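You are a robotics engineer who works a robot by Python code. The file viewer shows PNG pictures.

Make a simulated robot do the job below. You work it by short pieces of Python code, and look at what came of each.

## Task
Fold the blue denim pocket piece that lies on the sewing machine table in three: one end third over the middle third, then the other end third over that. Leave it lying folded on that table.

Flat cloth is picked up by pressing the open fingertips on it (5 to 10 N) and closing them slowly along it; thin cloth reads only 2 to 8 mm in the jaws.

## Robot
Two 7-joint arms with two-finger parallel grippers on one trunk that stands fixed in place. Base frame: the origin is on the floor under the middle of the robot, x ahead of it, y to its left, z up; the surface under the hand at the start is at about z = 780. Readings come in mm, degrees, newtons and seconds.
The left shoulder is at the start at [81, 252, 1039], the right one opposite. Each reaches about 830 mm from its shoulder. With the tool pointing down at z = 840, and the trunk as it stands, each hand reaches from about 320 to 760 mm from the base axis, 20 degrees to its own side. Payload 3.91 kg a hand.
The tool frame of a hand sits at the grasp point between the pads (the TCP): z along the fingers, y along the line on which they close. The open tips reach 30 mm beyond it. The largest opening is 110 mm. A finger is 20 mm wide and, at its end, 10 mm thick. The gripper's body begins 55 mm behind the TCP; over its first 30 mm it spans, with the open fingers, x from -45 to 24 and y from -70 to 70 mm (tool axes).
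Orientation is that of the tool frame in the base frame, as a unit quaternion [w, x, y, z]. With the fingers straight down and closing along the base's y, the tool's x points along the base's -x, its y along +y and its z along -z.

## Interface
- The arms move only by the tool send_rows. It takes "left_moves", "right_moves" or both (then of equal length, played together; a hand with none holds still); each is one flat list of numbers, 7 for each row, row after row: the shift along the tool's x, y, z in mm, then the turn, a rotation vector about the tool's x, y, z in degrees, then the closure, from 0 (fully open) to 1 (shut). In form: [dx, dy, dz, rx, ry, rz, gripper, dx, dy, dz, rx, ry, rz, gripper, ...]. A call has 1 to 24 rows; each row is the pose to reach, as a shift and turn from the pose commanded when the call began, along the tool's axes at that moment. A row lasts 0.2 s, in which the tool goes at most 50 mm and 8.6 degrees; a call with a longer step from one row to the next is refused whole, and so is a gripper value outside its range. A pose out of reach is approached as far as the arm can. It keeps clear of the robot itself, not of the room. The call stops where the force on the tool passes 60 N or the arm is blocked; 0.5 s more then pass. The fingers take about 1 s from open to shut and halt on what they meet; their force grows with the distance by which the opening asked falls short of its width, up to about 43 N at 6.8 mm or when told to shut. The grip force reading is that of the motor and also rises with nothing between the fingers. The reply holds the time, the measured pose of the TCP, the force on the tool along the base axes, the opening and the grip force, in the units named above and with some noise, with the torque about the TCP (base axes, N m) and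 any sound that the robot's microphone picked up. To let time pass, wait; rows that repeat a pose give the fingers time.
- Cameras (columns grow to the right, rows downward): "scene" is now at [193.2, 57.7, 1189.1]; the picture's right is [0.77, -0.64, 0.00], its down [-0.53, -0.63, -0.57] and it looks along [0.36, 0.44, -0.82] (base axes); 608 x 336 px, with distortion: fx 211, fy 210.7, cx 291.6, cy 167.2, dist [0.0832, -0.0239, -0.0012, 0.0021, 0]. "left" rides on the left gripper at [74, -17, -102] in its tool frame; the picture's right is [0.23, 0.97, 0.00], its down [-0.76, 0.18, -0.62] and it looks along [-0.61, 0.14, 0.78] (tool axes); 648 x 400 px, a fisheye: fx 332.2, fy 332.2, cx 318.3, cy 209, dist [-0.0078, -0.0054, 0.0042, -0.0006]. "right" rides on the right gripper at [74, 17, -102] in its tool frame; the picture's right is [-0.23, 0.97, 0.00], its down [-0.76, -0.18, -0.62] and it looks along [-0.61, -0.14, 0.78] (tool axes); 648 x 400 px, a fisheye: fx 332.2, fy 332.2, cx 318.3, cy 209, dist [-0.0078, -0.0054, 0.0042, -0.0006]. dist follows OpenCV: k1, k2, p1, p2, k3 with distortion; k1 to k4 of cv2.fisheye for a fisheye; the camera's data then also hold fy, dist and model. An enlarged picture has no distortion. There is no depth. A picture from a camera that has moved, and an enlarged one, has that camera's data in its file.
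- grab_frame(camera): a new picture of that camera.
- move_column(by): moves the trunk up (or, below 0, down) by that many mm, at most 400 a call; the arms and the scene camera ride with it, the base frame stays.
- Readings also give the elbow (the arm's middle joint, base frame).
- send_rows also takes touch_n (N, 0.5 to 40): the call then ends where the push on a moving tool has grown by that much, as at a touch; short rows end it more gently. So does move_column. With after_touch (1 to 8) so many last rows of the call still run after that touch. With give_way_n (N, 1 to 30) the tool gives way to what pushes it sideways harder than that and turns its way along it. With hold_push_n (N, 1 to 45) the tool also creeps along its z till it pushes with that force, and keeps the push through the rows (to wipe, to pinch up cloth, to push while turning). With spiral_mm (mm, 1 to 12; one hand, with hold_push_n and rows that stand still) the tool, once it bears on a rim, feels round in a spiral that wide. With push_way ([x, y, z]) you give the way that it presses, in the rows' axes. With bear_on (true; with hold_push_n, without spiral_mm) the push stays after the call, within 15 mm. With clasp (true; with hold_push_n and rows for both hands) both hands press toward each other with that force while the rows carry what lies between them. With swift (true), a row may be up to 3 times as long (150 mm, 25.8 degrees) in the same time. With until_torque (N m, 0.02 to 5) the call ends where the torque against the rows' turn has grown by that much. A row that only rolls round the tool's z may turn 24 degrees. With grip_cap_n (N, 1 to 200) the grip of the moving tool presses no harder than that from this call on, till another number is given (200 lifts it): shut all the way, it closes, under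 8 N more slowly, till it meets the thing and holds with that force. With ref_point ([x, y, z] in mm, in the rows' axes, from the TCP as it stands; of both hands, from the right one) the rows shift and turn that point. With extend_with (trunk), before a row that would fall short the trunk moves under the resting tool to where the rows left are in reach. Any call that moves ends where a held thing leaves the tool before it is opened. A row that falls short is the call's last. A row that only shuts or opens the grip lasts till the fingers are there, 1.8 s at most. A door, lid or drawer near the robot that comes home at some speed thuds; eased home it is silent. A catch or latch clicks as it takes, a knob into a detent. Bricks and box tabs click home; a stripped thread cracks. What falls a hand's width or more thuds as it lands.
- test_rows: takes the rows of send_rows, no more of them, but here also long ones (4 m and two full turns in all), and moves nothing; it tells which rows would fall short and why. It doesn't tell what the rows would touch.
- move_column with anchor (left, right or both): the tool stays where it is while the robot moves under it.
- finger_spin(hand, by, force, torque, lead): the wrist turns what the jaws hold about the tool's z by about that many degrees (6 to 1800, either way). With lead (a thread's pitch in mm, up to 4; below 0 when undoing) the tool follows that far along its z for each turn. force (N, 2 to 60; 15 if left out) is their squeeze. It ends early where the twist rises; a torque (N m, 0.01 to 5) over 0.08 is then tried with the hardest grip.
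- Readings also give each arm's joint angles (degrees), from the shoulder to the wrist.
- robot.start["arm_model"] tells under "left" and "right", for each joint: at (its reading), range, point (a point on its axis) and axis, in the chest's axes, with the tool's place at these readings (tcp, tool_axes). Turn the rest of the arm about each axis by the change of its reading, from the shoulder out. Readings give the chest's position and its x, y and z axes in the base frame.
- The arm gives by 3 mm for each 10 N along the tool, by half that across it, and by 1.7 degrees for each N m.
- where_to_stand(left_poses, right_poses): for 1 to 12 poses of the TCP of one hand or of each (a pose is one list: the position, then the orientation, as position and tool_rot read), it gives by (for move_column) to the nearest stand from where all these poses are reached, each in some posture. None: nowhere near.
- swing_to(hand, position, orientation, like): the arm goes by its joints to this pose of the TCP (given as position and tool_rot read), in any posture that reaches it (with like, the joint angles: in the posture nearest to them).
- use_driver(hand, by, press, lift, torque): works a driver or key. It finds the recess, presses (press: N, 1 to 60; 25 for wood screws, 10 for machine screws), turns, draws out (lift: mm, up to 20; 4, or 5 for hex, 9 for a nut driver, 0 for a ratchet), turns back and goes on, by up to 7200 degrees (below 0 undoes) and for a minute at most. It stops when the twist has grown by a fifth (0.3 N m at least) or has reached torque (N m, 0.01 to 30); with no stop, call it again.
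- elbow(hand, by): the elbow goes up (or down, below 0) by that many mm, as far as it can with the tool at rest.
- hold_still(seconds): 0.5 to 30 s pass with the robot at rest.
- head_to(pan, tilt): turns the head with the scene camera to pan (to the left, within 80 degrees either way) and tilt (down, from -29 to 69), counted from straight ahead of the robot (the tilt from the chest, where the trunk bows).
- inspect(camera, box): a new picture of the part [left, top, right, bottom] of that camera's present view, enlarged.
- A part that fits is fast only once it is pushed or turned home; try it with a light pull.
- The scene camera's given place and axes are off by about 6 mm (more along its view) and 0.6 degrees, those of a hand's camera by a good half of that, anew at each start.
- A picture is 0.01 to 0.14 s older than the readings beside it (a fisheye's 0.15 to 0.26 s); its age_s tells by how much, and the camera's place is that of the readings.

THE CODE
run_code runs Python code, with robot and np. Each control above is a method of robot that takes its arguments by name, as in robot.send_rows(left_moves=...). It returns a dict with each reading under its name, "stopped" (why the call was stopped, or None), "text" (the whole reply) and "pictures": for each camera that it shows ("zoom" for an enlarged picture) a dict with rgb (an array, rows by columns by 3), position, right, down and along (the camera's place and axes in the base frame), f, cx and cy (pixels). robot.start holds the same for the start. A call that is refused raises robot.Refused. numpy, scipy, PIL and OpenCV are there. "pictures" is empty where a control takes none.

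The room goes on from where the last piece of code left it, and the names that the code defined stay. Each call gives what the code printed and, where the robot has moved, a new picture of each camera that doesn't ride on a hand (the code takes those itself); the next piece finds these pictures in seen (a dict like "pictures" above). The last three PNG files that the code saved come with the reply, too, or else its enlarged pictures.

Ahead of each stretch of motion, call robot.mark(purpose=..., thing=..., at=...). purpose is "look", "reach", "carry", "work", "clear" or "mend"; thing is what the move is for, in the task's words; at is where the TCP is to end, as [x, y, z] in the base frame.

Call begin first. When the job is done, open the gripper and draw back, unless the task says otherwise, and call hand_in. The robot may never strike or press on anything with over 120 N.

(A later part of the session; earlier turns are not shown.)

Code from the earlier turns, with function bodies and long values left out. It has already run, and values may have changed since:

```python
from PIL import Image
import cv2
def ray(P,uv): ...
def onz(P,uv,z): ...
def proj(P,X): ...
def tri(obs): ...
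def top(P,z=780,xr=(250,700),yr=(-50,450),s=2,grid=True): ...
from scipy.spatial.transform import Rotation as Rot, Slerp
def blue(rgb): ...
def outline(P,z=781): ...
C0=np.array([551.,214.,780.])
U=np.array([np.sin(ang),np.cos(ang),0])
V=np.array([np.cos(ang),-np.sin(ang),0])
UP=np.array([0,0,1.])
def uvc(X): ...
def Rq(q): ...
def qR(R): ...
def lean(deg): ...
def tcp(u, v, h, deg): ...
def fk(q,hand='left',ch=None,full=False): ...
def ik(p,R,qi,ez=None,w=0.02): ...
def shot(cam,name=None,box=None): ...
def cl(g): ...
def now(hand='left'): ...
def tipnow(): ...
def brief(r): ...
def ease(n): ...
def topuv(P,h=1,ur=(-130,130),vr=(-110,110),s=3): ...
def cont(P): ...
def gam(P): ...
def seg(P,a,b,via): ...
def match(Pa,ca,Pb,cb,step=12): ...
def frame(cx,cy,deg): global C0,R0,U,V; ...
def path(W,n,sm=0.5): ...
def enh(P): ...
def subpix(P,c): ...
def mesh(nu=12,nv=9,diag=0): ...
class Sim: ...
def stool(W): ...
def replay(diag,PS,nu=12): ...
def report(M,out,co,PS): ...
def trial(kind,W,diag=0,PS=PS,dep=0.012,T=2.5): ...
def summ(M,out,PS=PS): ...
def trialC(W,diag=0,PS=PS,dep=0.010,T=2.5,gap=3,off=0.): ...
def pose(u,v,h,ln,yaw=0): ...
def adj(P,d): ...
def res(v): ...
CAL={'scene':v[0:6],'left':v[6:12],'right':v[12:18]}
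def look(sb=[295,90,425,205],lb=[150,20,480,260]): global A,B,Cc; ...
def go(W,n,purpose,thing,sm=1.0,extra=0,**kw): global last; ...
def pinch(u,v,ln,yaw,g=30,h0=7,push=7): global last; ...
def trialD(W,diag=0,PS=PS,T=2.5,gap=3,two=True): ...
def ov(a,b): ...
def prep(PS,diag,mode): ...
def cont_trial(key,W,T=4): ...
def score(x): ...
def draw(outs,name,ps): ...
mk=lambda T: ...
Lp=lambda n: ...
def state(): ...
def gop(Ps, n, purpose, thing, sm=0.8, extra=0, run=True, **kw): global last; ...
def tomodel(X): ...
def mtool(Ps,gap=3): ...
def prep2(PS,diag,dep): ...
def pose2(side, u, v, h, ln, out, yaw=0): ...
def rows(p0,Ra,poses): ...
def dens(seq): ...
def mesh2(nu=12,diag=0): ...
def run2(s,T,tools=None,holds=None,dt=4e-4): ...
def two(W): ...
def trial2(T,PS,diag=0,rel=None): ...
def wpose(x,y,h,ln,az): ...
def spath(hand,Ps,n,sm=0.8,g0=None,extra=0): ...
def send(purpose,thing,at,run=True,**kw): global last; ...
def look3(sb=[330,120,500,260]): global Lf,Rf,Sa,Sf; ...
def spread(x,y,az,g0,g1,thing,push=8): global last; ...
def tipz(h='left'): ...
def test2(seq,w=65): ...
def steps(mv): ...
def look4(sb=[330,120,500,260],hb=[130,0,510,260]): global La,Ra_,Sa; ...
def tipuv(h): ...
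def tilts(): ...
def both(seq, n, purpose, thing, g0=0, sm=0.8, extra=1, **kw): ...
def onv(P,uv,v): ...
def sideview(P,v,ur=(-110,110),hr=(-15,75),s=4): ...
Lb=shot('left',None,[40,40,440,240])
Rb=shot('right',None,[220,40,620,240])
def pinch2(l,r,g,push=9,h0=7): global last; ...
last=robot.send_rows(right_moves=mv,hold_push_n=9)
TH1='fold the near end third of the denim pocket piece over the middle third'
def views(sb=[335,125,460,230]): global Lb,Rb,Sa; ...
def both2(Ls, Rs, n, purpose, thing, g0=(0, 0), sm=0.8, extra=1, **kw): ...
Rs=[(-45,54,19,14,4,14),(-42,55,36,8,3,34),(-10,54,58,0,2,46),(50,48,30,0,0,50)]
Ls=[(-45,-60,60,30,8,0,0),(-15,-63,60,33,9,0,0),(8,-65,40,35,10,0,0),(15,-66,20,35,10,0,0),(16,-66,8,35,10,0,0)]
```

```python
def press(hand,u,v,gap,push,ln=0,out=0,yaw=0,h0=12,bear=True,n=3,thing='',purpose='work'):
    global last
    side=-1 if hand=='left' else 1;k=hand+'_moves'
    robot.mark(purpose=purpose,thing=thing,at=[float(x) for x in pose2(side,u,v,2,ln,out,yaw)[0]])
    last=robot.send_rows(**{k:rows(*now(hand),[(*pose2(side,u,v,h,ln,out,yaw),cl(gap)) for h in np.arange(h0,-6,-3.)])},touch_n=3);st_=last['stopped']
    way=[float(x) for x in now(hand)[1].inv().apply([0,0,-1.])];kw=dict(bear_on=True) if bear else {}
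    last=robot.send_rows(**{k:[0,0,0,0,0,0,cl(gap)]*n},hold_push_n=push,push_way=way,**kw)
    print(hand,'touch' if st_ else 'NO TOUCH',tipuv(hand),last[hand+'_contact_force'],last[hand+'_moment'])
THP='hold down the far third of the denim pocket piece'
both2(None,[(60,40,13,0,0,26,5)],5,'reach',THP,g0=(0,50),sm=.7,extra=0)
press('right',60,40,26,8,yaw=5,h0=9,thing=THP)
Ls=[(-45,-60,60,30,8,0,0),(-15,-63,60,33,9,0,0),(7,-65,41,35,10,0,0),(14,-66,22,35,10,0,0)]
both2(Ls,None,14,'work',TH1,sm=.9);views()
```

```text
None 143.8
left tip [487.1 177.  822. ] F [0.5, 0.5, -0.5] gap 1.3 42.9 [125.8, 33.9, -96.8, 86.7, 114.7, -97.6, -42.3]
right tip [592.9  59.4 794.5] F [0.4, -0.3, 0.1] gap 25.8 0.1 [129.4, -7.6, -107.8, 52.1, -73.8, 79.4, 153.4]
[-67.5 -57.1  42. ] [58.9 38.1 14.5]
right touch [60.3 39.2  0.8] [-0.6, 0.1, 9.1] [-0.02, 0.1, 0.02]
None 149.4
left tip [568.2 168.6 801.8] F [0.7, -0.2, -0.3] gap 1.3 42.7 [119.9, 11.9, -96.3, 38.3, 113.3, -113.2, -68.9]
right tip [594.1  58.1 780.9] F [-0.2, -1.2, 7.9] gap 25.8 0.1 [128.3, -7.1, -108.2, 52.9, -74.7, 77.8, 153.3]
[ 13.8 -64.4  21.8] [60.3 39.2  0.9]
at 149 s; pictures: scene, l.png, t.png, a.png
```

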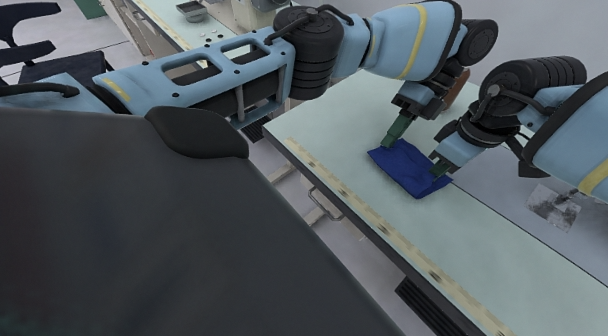

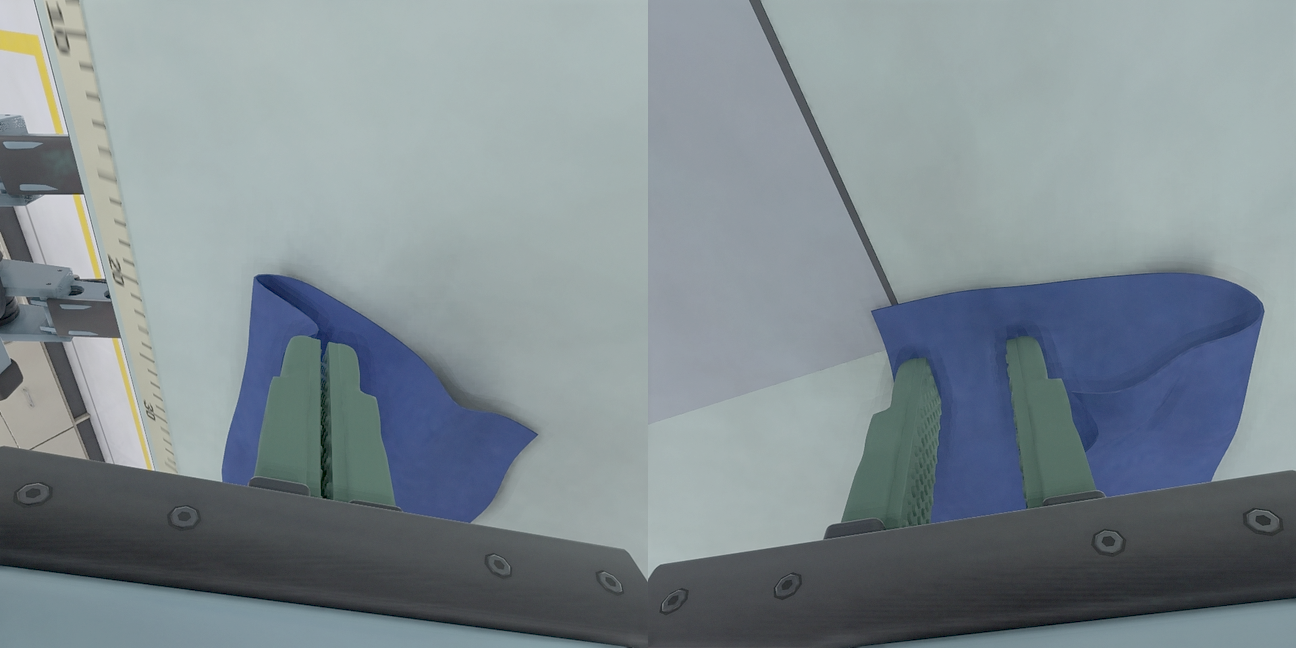

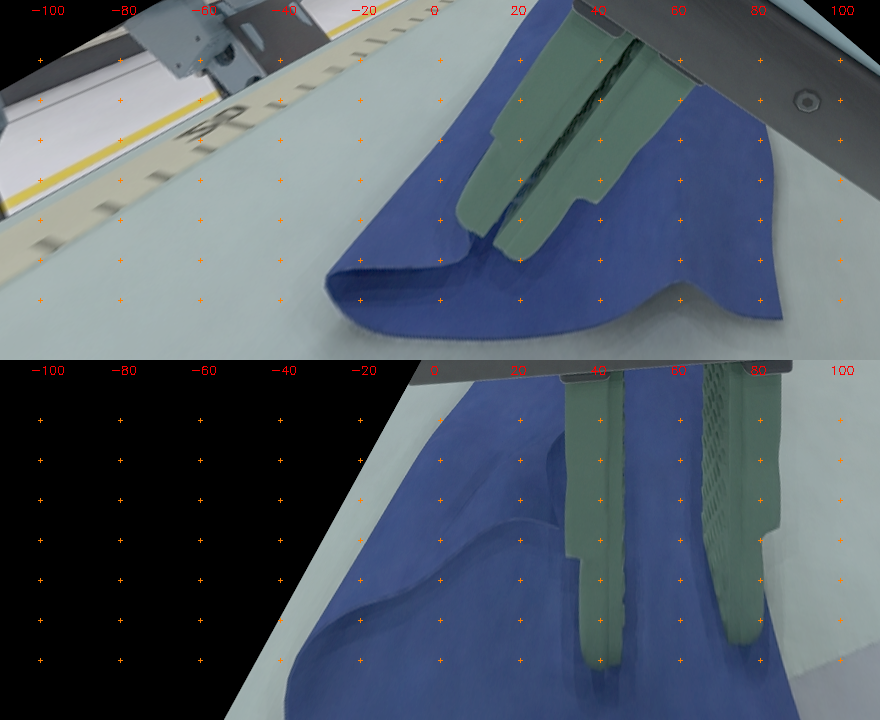

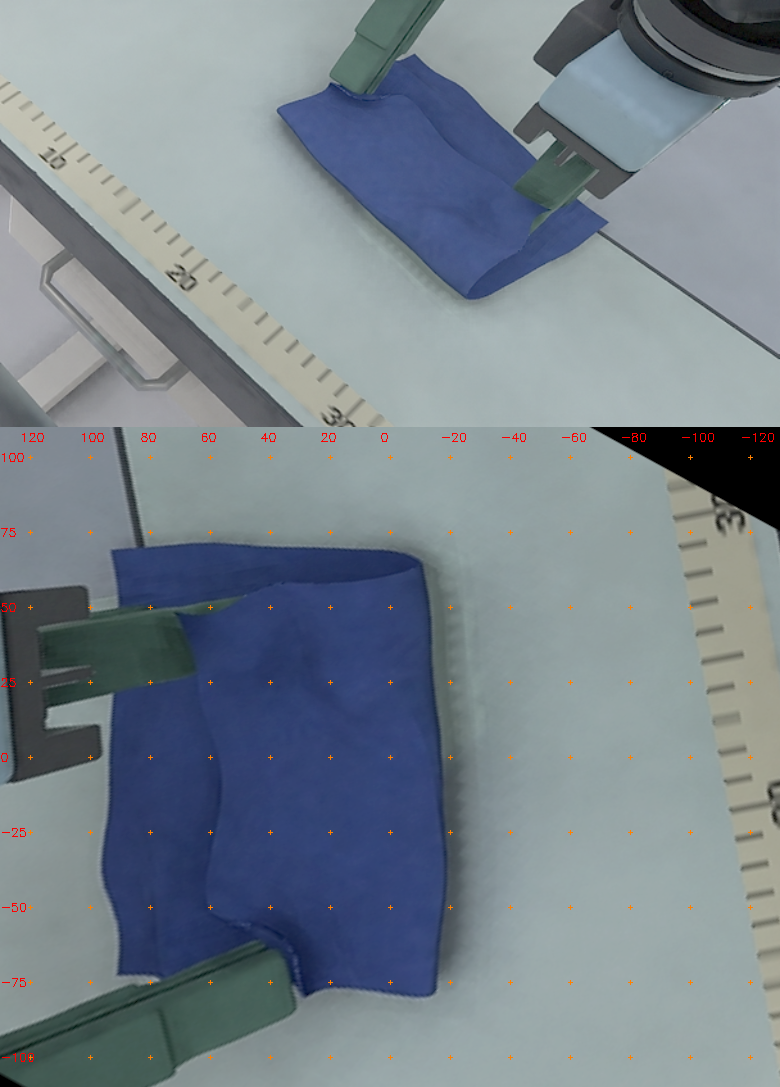

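```python
print(last['text'])
views()
```

```text
time_s: 149.4
left_position: [585.8, 170.5, 826.1]
left_tool_rot: [-0.177, 0.719, 0.623, -0.254]
left_contact_force: [0.7, -0.2, -0.3]
left_moment: [0.01, -0.02, 0.0]
left_finger_gap: 1.3
left_grip_force: 42.7
left_joint angles: [119.9, 11.9, -96.3, 38.3, 113.3, -113.2, -68.9]
left_elbow: [409.0, 290.6, 1015.0]
right_position: [594.0, 58.0, 810.9]
right_tool_rot: [0.002, -0.671, 0.742, 0.0]
right_contact_force: [-0.2, -1.2, 7.9]
right_still pressing with: 8
right_moment: [-0.02, 0.08, 0.0]
right_finger_gap: 25.8
right_grip_force: 0.1
right_joint angles: [128.3, -7.1, -108.2, 52.9, -74.7, 77.8, 153.3]
right_elbow: [408.1, -182.2, 1056.5]
left joints allow a turn about the tool's z of: [100.0, -250.0]
trunk travel left (down, up): [-301.0, 214.0]
chest position: [63.5, -0.8, 1050.5]
chest axes: [[0.8335, 0.0001, -0.5525], [0.0, 1.0, 0.0001], [0.5525, -0.0001, 0.8335]]
head pan, tilt: [50.2, 55.4]
at 149 s; pictures: l.png, t.png, a.png
```

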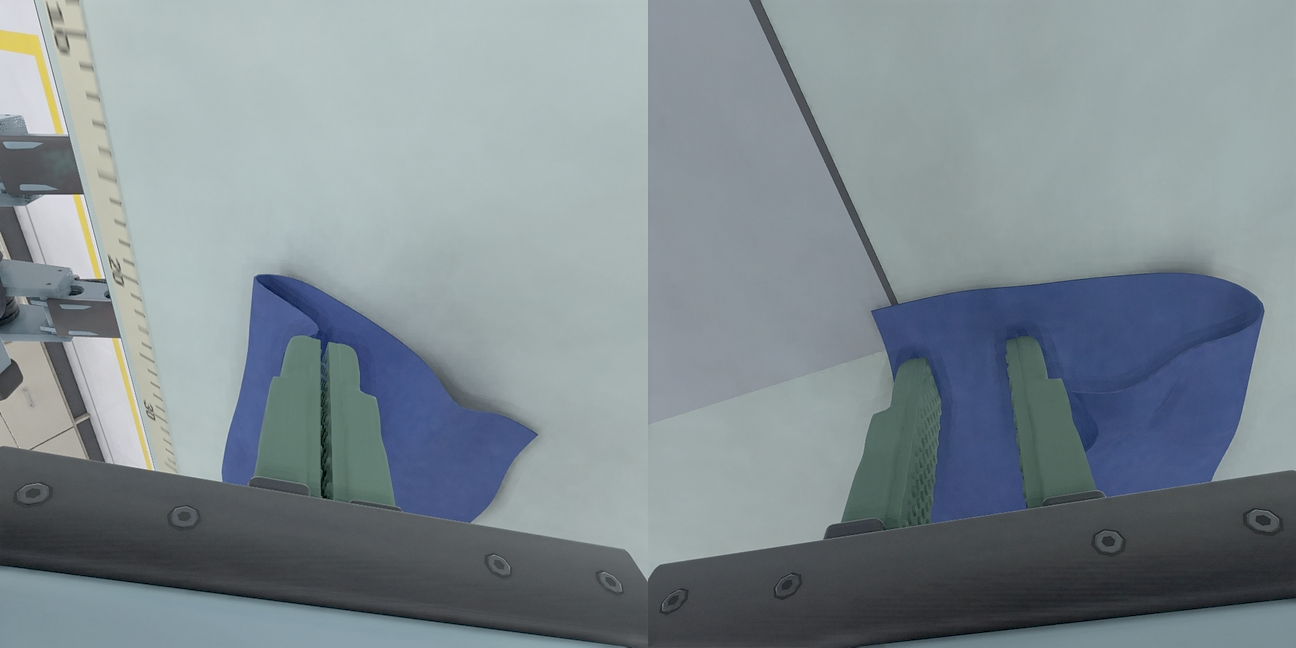

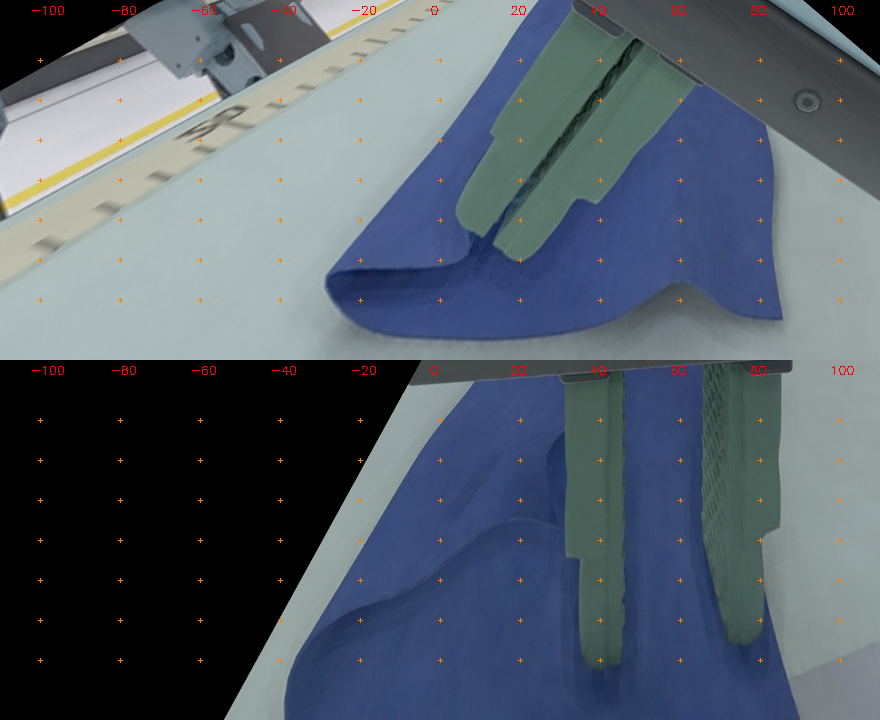

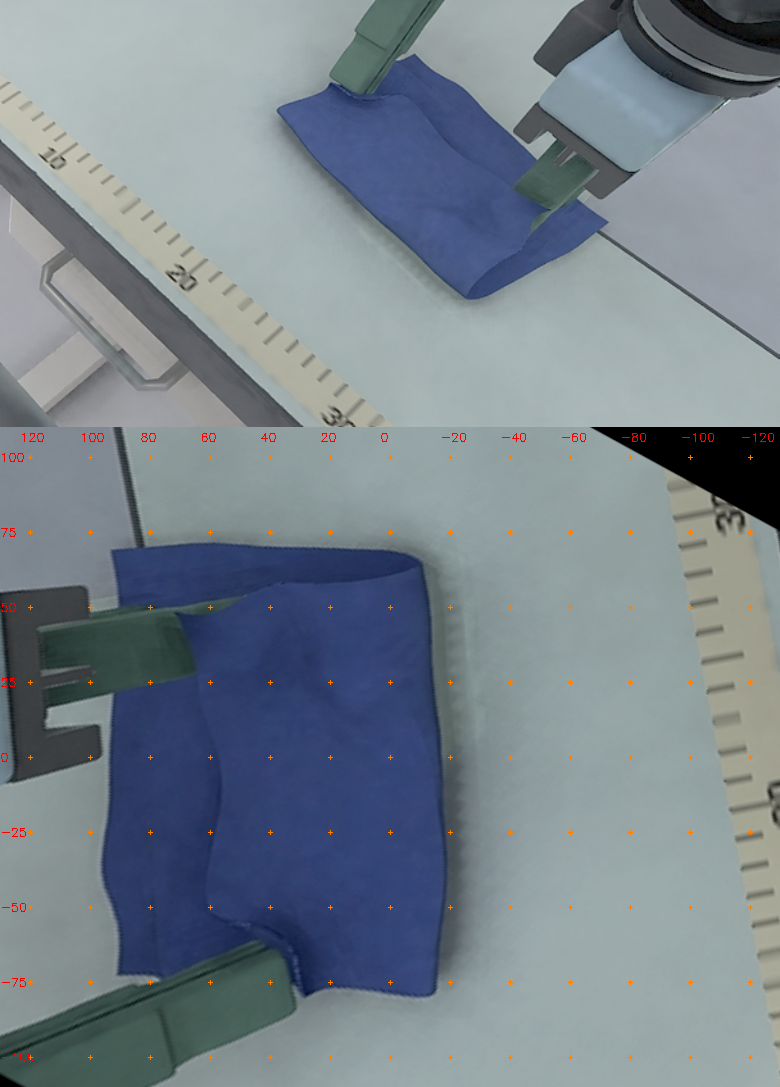

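```python
print(CAL)
Rz=shot('right',None,[300,110,520,250]);Image.fromarray(gam(Rz)).save('r.png')
Sz=adj(shot('scene',None,[370,130,440,205]),CAL['scene']);Image.fromarray(gam(Sz)).save('s.png')
Lf=shot('left','lf.png')
print(Rz['rgb'].shape,Sz['rgb'].shape)
```

```text
{'scene': array([ 3.70895714,  2.28691728,  6.65026875,  0.03572633,  0.10092544,
       -0.08255508]), 'left': array([-4.1863359 ,  0.49351505, -4.08471706, -0.05432957,  0.38353616,
       -0.22383461]), 'right': array([-1.94257054e+00, -9.16999001e-01, -1.77138990e+00,  2.55272245e-02,
       -3.31933207e-01, -9.82785179e-04])}
(648, 648, 3) (333, 608, 3)
at 149 s; pictures: r.png, s.png, lf.png
```

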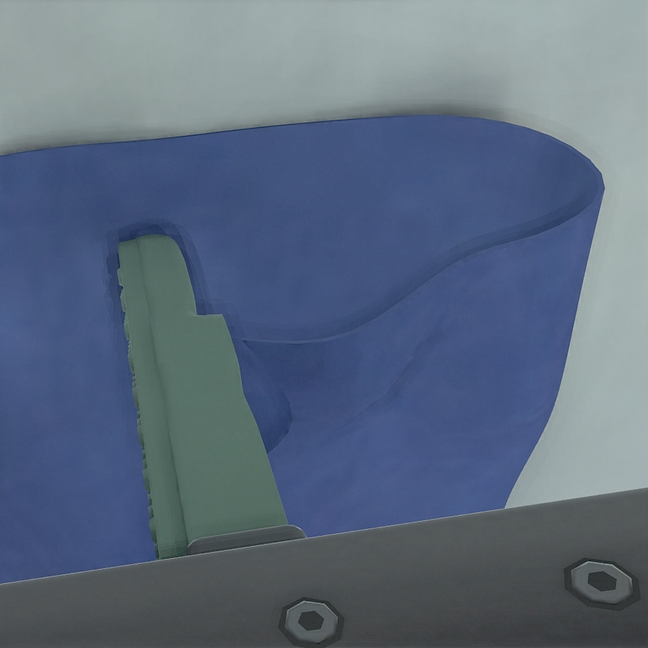

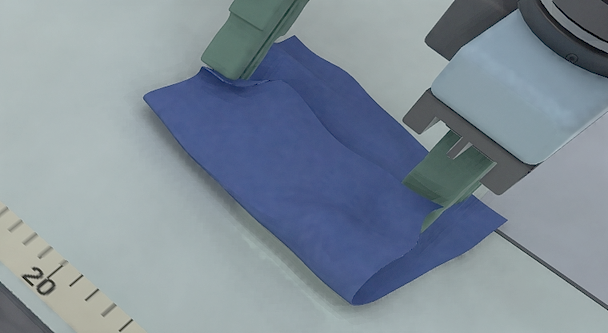

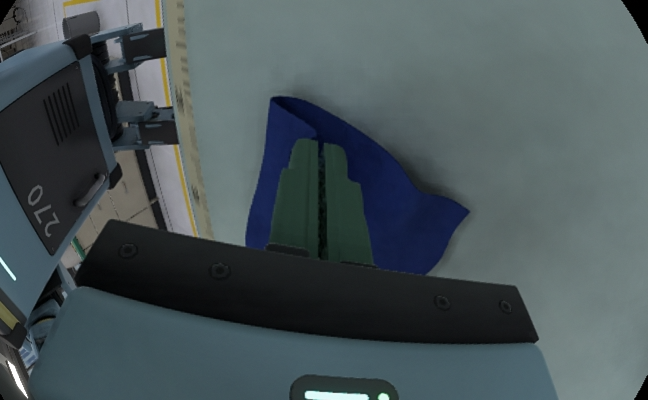

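```python
Rz_=adj(Rz,CAL['right']);Lb_=Lb if 0 else adj(Lb,CAL['left'])
for nm,o in dict(flapR=[(Sz,[443,207]),(Rz_,[243,341])],apexR=[(Sz,[357,304]),(Rz_,[604,187])],farR=[(Sz,[507,220]),(adj(Rb,CAL['right']),[871-648,311])],
  apexL=[(Sz,[143,97]),(Lb_,[256,276])],farL=[(Sz,[294,36]),(Lb_,[538,434])],jawL=[(Sz,[203,67]),(Lb_,[319,333])]).items():
    X,e=tri(o);print(nm,uvc(X).round(1),e)
# edge of the lower layer on the right
for p in ([0,153],[120,144],[300,124],[420,115],[500,122]): print(uvc(onz(Rz_,p,781)).round(1))
for p in ([507,220],[470,245],[430,270],[400,285]): print('s',uvc(onz(Sz,p,781)).round(1))
```

```text
flapR [32.7 54.6 40.4] [0.9, 0.9]
apexR [-21.4  64.5  20.9] [4.7, 4.7]
farR [86.8 69.3  7.5] [0.8, 0.8]
apexL [-25.6 -73.1  14. ] [1.3, 1.3]
farL [ 85.9 -71.7   2.7] [2.2, 2.2]
jawL [  9.6 -71.1  20.3] [2.3, 2.3]
[[65.4 68.6  1. ]]
[[45.8 67.4  1. ]]
[[17.1 66.7  1. ]]
[[-1.7 65.5  1. ]]
[[-14.4  62.6   1. ]]
s [[93.  69.3  1. ]]
s [[65.  70.3  1. ]]
s [[36.7 70.5  1. ]]
s [[17.7 69.2  1. ]]
at 149 s; pictures: none, as the robot has not moved
```

```python
Lz=adj(shot('left',None,[260,85,380,205]),CAL['left']);Image.fromarray(np.hstack([gam(Lz),enh(Lz)])).save('l.png')
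Sz2=adj(shot('scene',None,[372,130,412,160]),CAL['scene']);Image.fromarray(np.vstack([gam(Sz2),enh(Sz2)])).save('s.png')
Image.fromarray(cv2.resize(enh(Sz),None,fx=2,fy=2)).save('e.png')
print(uvc(Sz['position']),uvc(Lz['position']),uvc(Rz_['position']))
```

```text
[-329.75064508  116.58248589  403.22766348] [  66.19617217 -160.87127953  130.57128534] [ 49.93788845 118.80740662 133.30688132]
at 149 s; pictures: l.png, s.png, e.png
```

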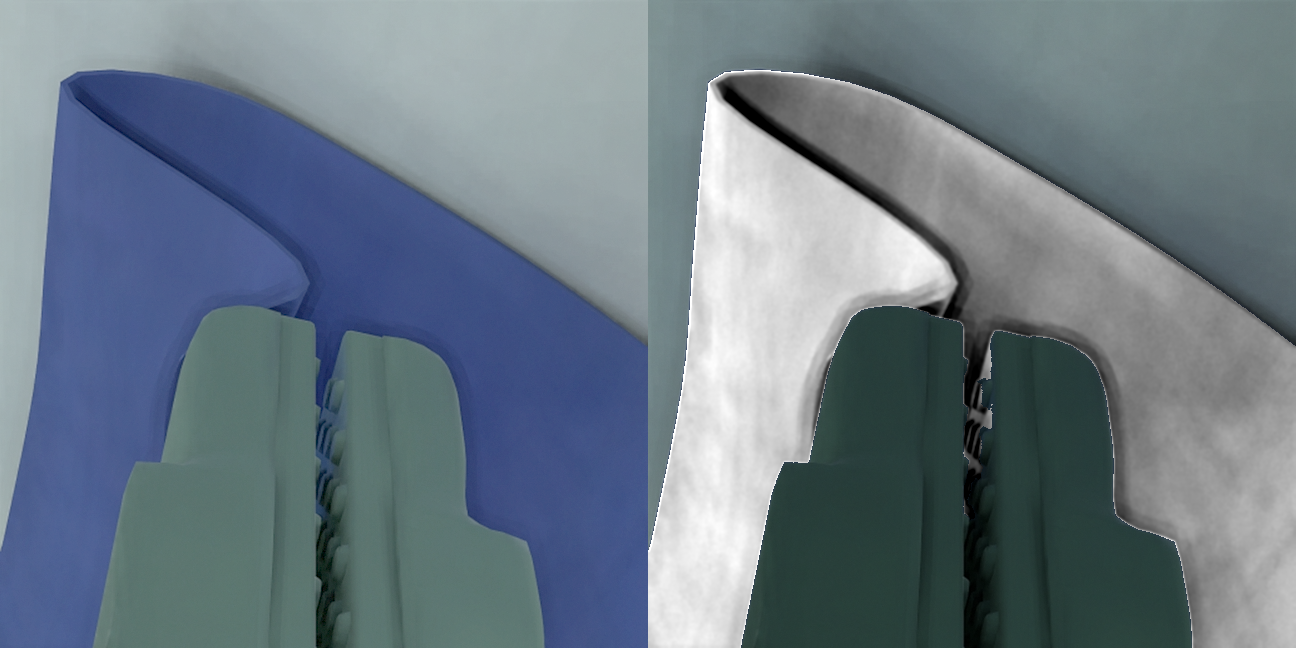

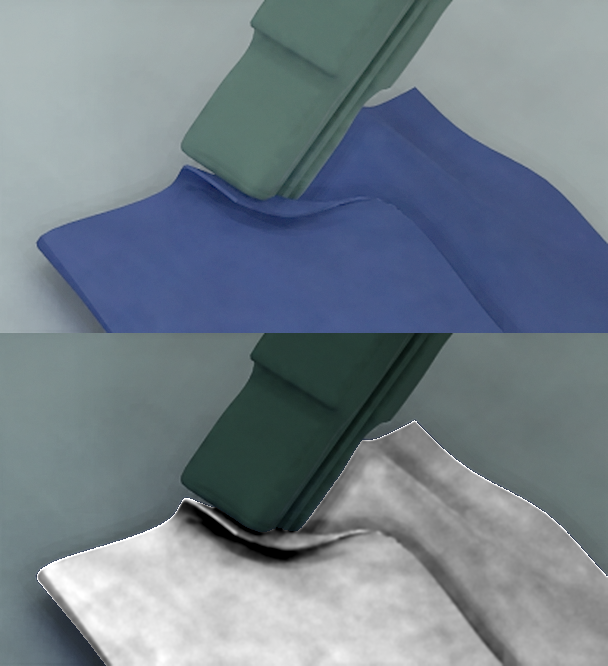

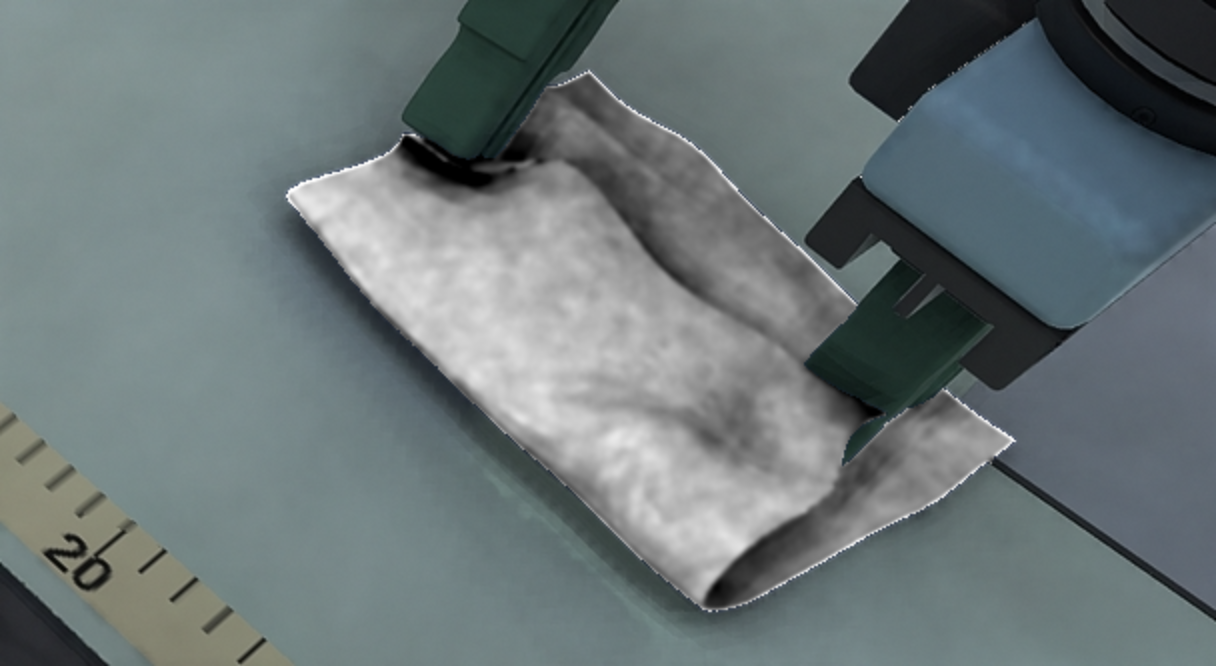

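```python
ok=both2([(7,-64.5,16,35,10,0),(1,-64.5,12,35,10,0)],None,5,'work',TH1,g0=(0,0),extra=1)
press('left',1,-64.5,0,8,ln=35,out=10,h0=10,thing=TH1)
tilts();views()
```

```text
None 150.7
left tip [556.5 170.3 791.1] F [-0.2, -0.3, -0.1] gap 1.3 42.9 [120.1, 15.2, -98.5, 45.3, 116.0, -110.3, -65.3]
right tip [594.1  58.2 780.9] F [-0.7, -0.3, 7.7] gap 25.8 0.1 [128.3, -7.1, -108.2, 52.9, -74.7, 77.9, 153.3]
[  2.  -63.7  11.1] [60.3 39.1  0.9]
left touch [  1.  -64.6   7.5] [0.2, 0.0, 7.7] [0.06, 0.04, 0.03]
left [  1.  -64.6   7.5] y tilt -32.68 x tilt -8.57 F [0.2, 0.0, 7.7] M [0.06, 0.04, 0.03] 1.1
right [60.2 39.2  0.9] y tilt -0.23 x tilt -0.25 F [-0.1, 0.1, 9.4] M [-0.08, 0.08, 0.02] 25.8
at 153 s; pictures: scene, l.png, t.png, a.png
```

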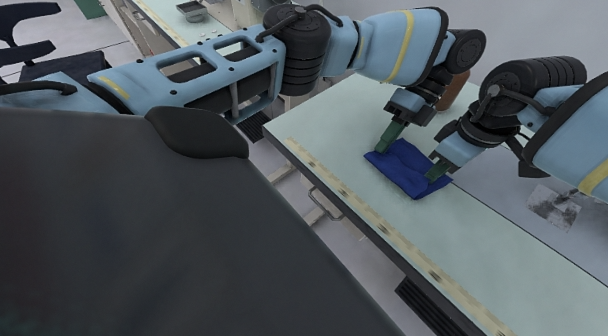

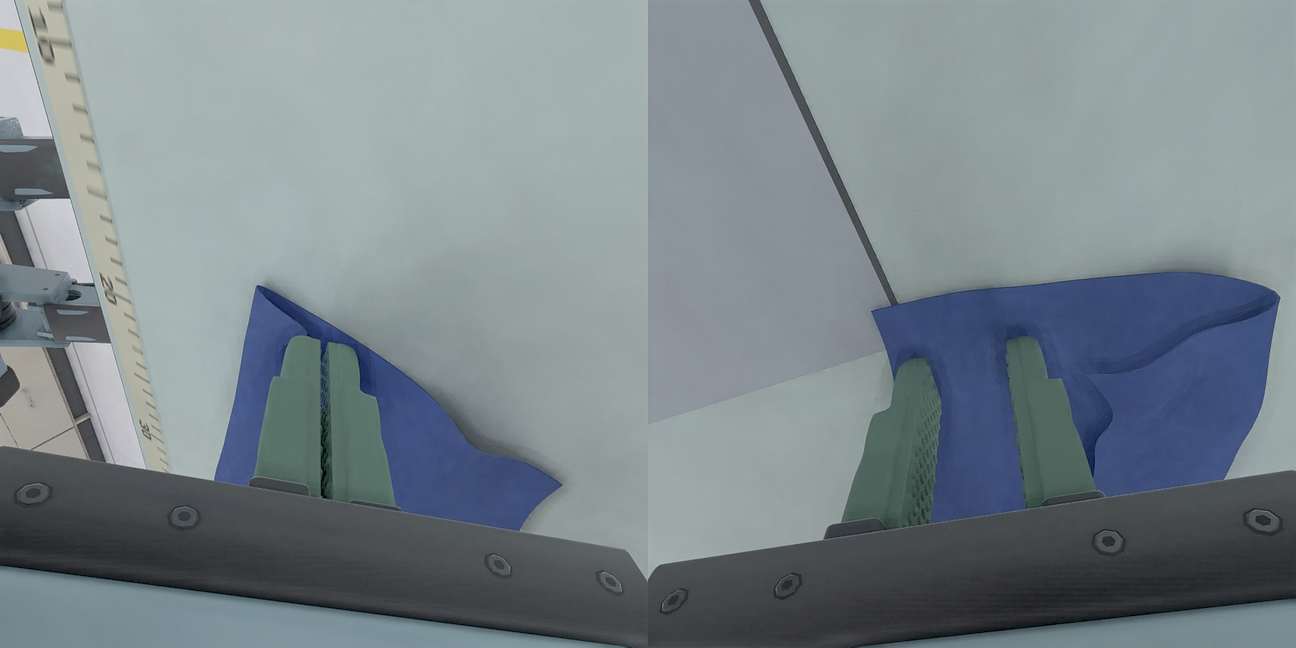

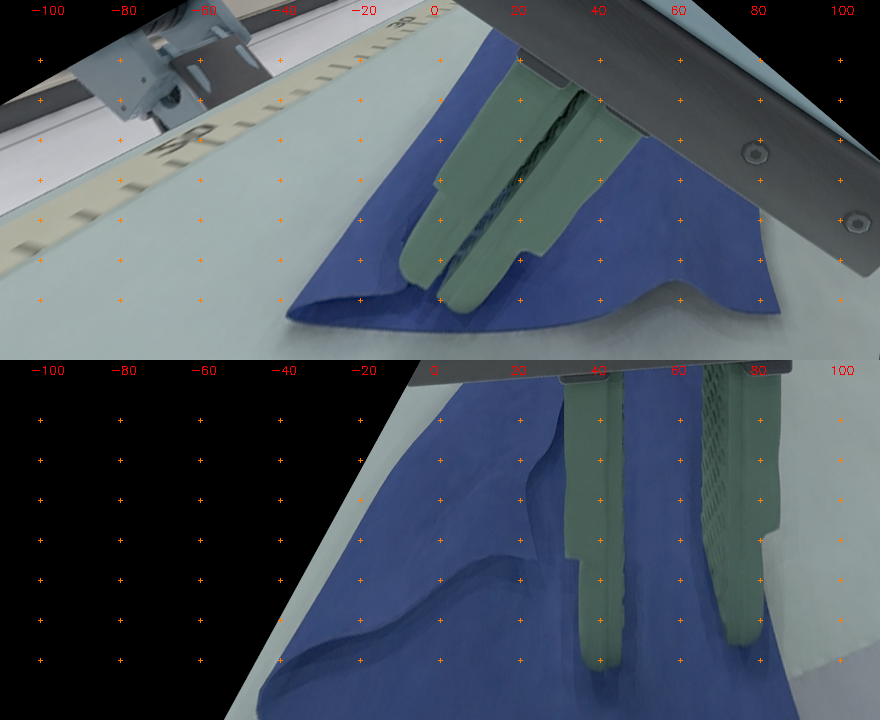

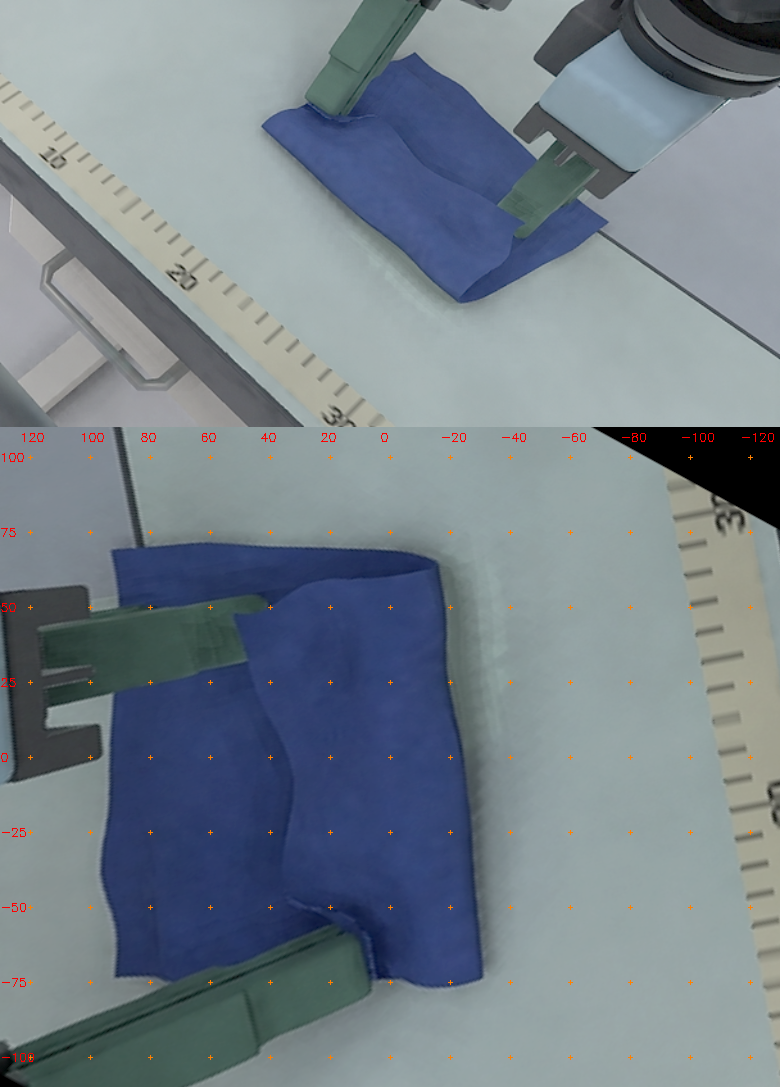

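```python
Sz=adj(shot('scene',None,[370,130,440,205]),CAL['scene']);Rz_=adj(shot('right',None,[300,110,540,260]),CAL['right'])
Image.fromarray(cv2.resize(gam(Sz),None,fx=2,fy=2)).save('s.png');Image.fromarray(gam(Rz_)).save('r.png')
def pose3(u,v,h,ln=0,out=0,yaw=0,side=1):
    # closing along V, camera toward the robot
    R=Rot.from_rotvec(np.radians(ln)*np.cross(UP,U))*Rot.from_rotvec(np.radians(out)*np.cross(UP,side*V))*Rot.from_rotvec(np.radians(yaw)*UP)*Rot.from_matrix(np.stack([-U,-V,-UP],1))
    return C0+u*U+v*V+h*UP-30*R.as_matrix()[:,2],R
print(np.degrees((now('right')[1].inv()*pose3(0,0,0)[1]).as_rotvec()))
print(robot.test_rows(right_moves=rows(*now('right'),[(*pose3(-22,35,40,-10),cl(36)),(*pose3(-22,35,2,-10),cl(36))]))['text'])
```

```text
[3.70580281e-02 3.84862337e-01 9.52465617e+01]
right hand would fall short: row 1, 2 (row 1: joint 6, 7 at its end (1 is at the shoulder); short by 66.0 mm and 65.0 degrees; another posture of the arm reaches the last pose; with extend_with the robot looks for a place from which the rows are in reach)
at 153 s; pictures: scene, s.png, r.png
```

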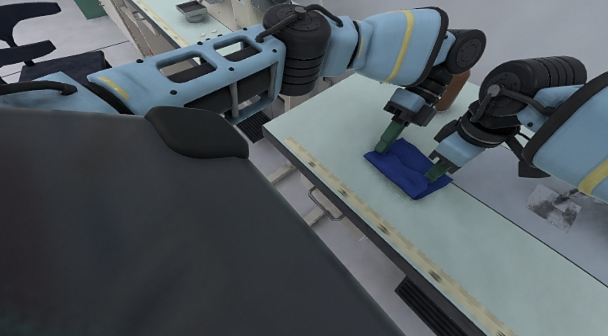

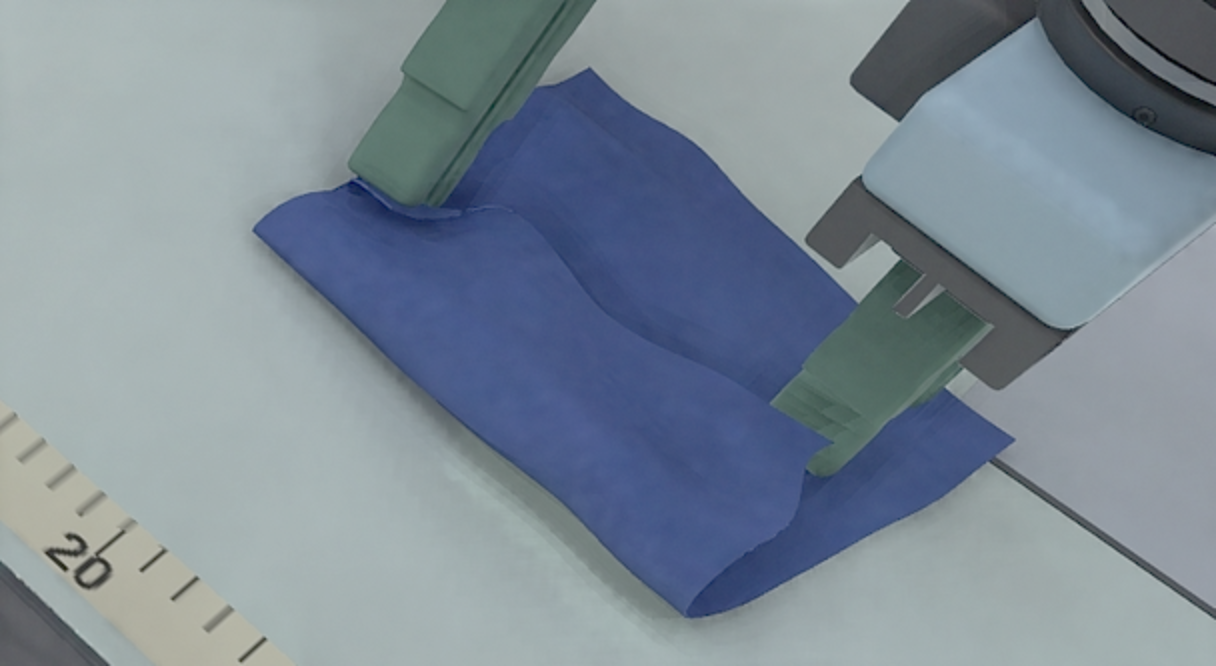

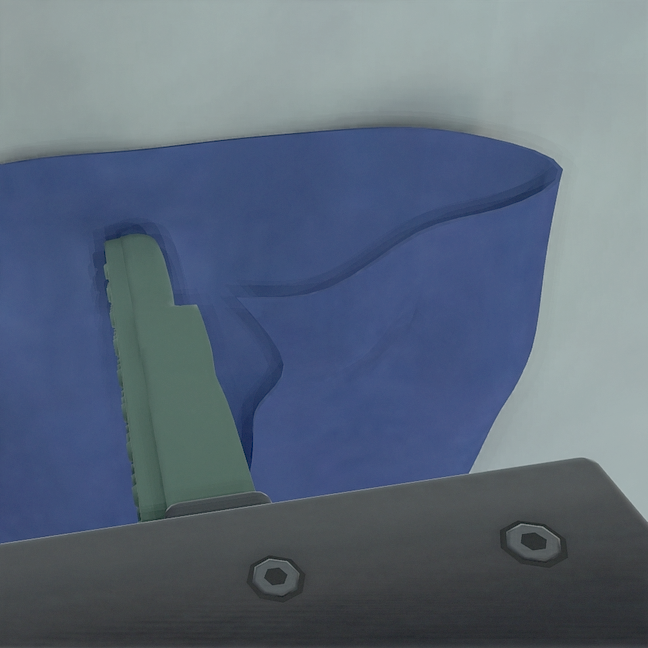

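```python
for nm,o in dict(flapR=[(Sz,[835/2,442/2]),(Rz_,[228,297])],apexR=[(Sz,[692/2,617/2]),(Rz_,[562,168])],apexL=[(Sz,[253/2,231/2]),(adj(Lb,CAL['left']),[258,286])]).items():
    X,e=tri(o);print(nm,uvc(X).round(1),e)
for h in (8,12,16): print(h,uvc(onz(Rz_,[[562,168],[535,345],[470,470]],780+h)).round(1).tolist(),uvc(onz(Sz,[[692/2,617/2],[500/2,455/2],[253/2,231/2]],780+h)).round(1).tolist())
```

```text
flapR [28.3 52.1 27.9] [1.0, 1.0]
apexR [-26.3  65.   17.9] [3.1, 3.1]
apexL [-35.1 -72.4   4.7] [2.0, 2.0]
8 [[-32.7, 56.8, 8.0], [-38.5, 17.8, 8.0], [-33.2, -18.1, 8.0]] [[-20.0, 66.7, 8.0], [-27.9, 13.1, 8.0], [-36.1, -69.4, 8.0]]
12 [[-30.1, 58.8, 12.0], [-35.7, 21.1, 12.0], [-30.6, -13.8, 12.0]] [[-23.1, 67.2, 12.0], [-30.9, 14.2, 12.0], [-39.1, -67.5, 12.0]]
16 [[-27.5, 60.8, 16.0], [-32.9, 24.3, 16.0], [-27.9, -9.4, 16.0]] [[-26.3, 67.7, 16.0], [-34.0, 15.2, 16.0], [-42.0, -65.6, 16.0]]
at 153 s; pictures: none, as the robot has not moved
```

```python
TC1='crease of the first fold of the blue denim pocket piece'
ok=both2(None,[(62,41,20,0,0,16,5),(54,45,44,0,0,6,6),(15,50,50,0,0,0,8),(-11,52,36,0,0,0,8),(-15,52,22,0,0,0,8),(-21,52,9,0,0,0,8)],14,'work',TC1,g0=(0,26),extra=0)
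if ok:
    press('right',-22,52,0,15,yaw=8,h0=7,n=4,thing=TC1)
    tilts();views()
```

```text
None 156.3
left tip [555.9 171.3 787.5] F [-0.7, -0.3, 9.2] gap 1.1 42.8 [119.5, 15.5, -97.7, 45.4, 115.4, -110.2, -66.0]
right tip [510.6  60.  786.7] F [-1.1, 0.7, -0.4] gap 0.0 33.5 [132.7, -0.4, -108.2, 78.8, -76.9, 74.2, 169.1]
[  1.2 -64.7   7.5] [-22.1  53.2   6.7]
right touch [-22.6  52.6   2.6] [-0.5, -1.4, 16.0] [0.02, -0.04, 0.03]
left [  1.  -64.6   7.5] y tilt -32.76 x tilt -8.53 F [-0.1, 0.3, 7.4] M [0.07, 0.03, 0.01] 1.1
right [-22.6  52.6   2.6] y tilt -0.16 x tilt -0.17 F [-0.5, -1.4, 16.0] M [0.02, -0.04, 0.03] 0.0
at 159 s; pictures: scene, l.png, t.png, a.png
```

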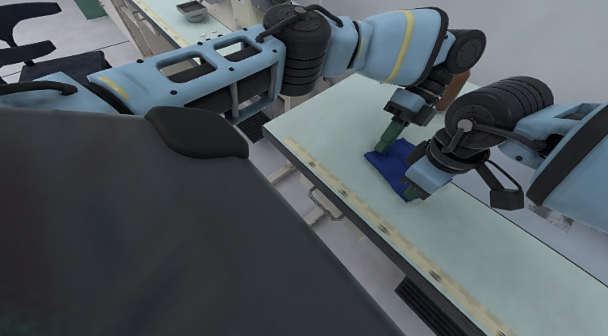

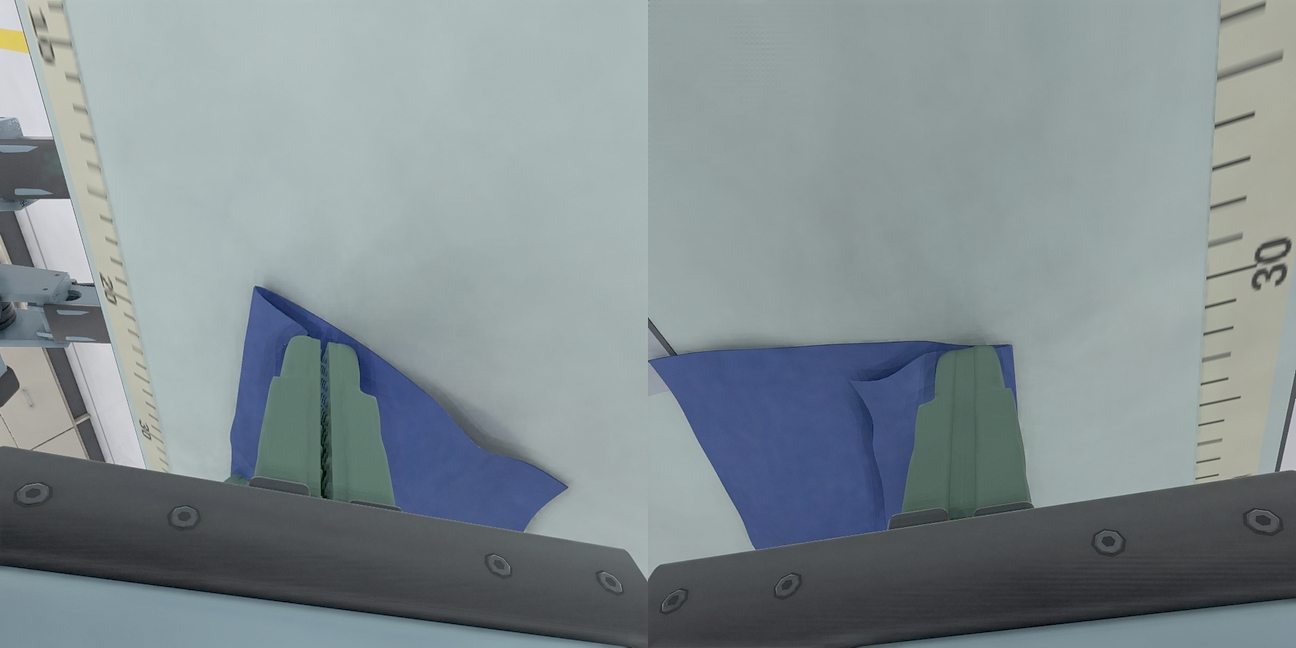

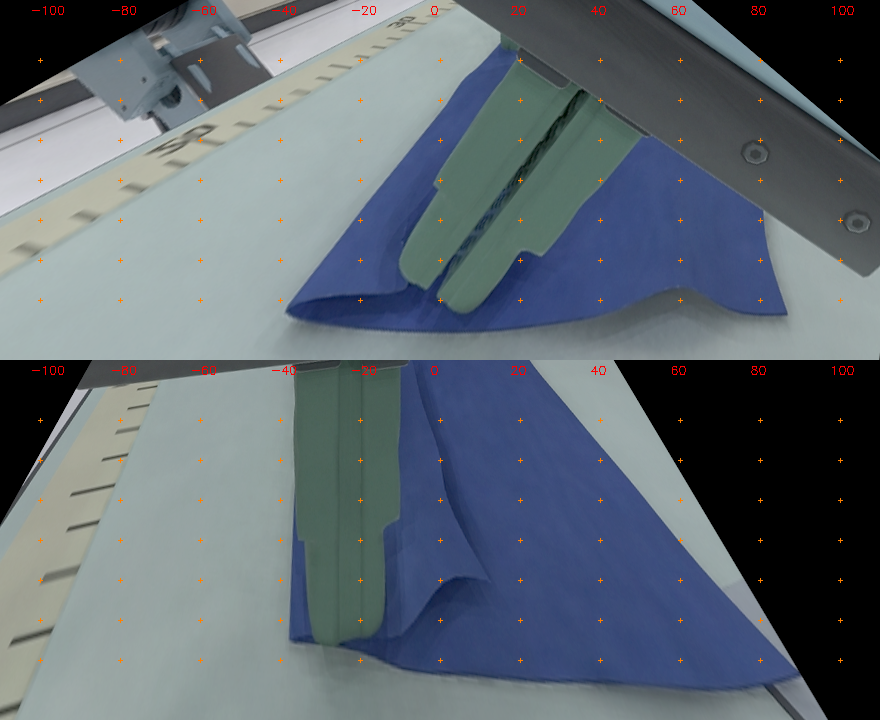

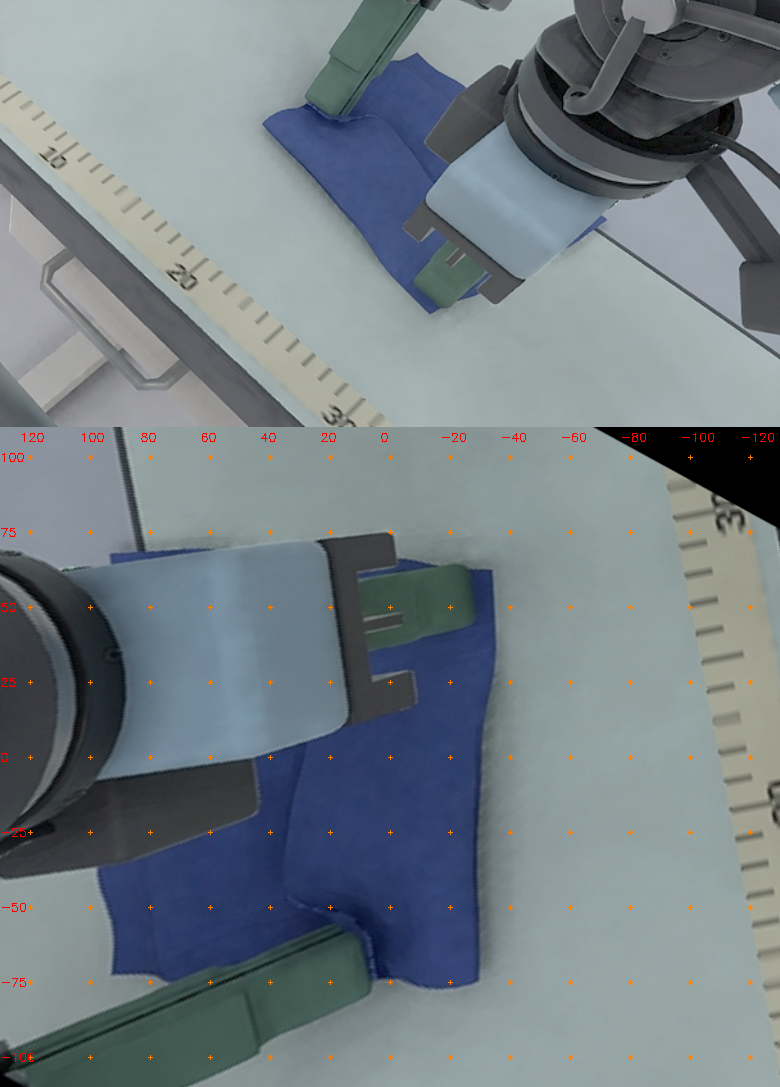

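```python
ok=both2([(3,-64.5,13,35,10,6),(7,-64.5,23,34,10,26),(8,-64,36,28,9,30),(2,-62,48,18,7,24)],None,9,'clear',TH1,g0=(0,0),extra=2)
tilts();views()
```

```text
None 162.0
left tip [556.7 168.5 824.4] F [0.0, -1.1, 0.1] gap 23.5 0.0 [126.3, 27.1, -96.4, 71.9, 109.9, -97.0, -54.8]
right tip [510.5  61.3 782.7] F [-0.9, -2.4, 14.7] gap 0.0 33.3 [132.2, -0.7, -108.3, 78.3, -77.4, 73.8, 168.6]
[  2.5 -62.   44.4] [-22.4  52.    2.7]
left [  2.5 -62.   44.4] y tilt -17.78 x tilt -6.73 F [0.0, -1.1, 0.1] M [0.0, 0.02, -0.03] 23.5
right [-22.4  52.    2.7] y tilt -0.16 x tilt -0.17 F [-0.9, -2.4, 14.7] M [-0.04, -0.02, 0.03] 0.0
at 162 s; pictures: scene, l.png, t.png, a.png
```

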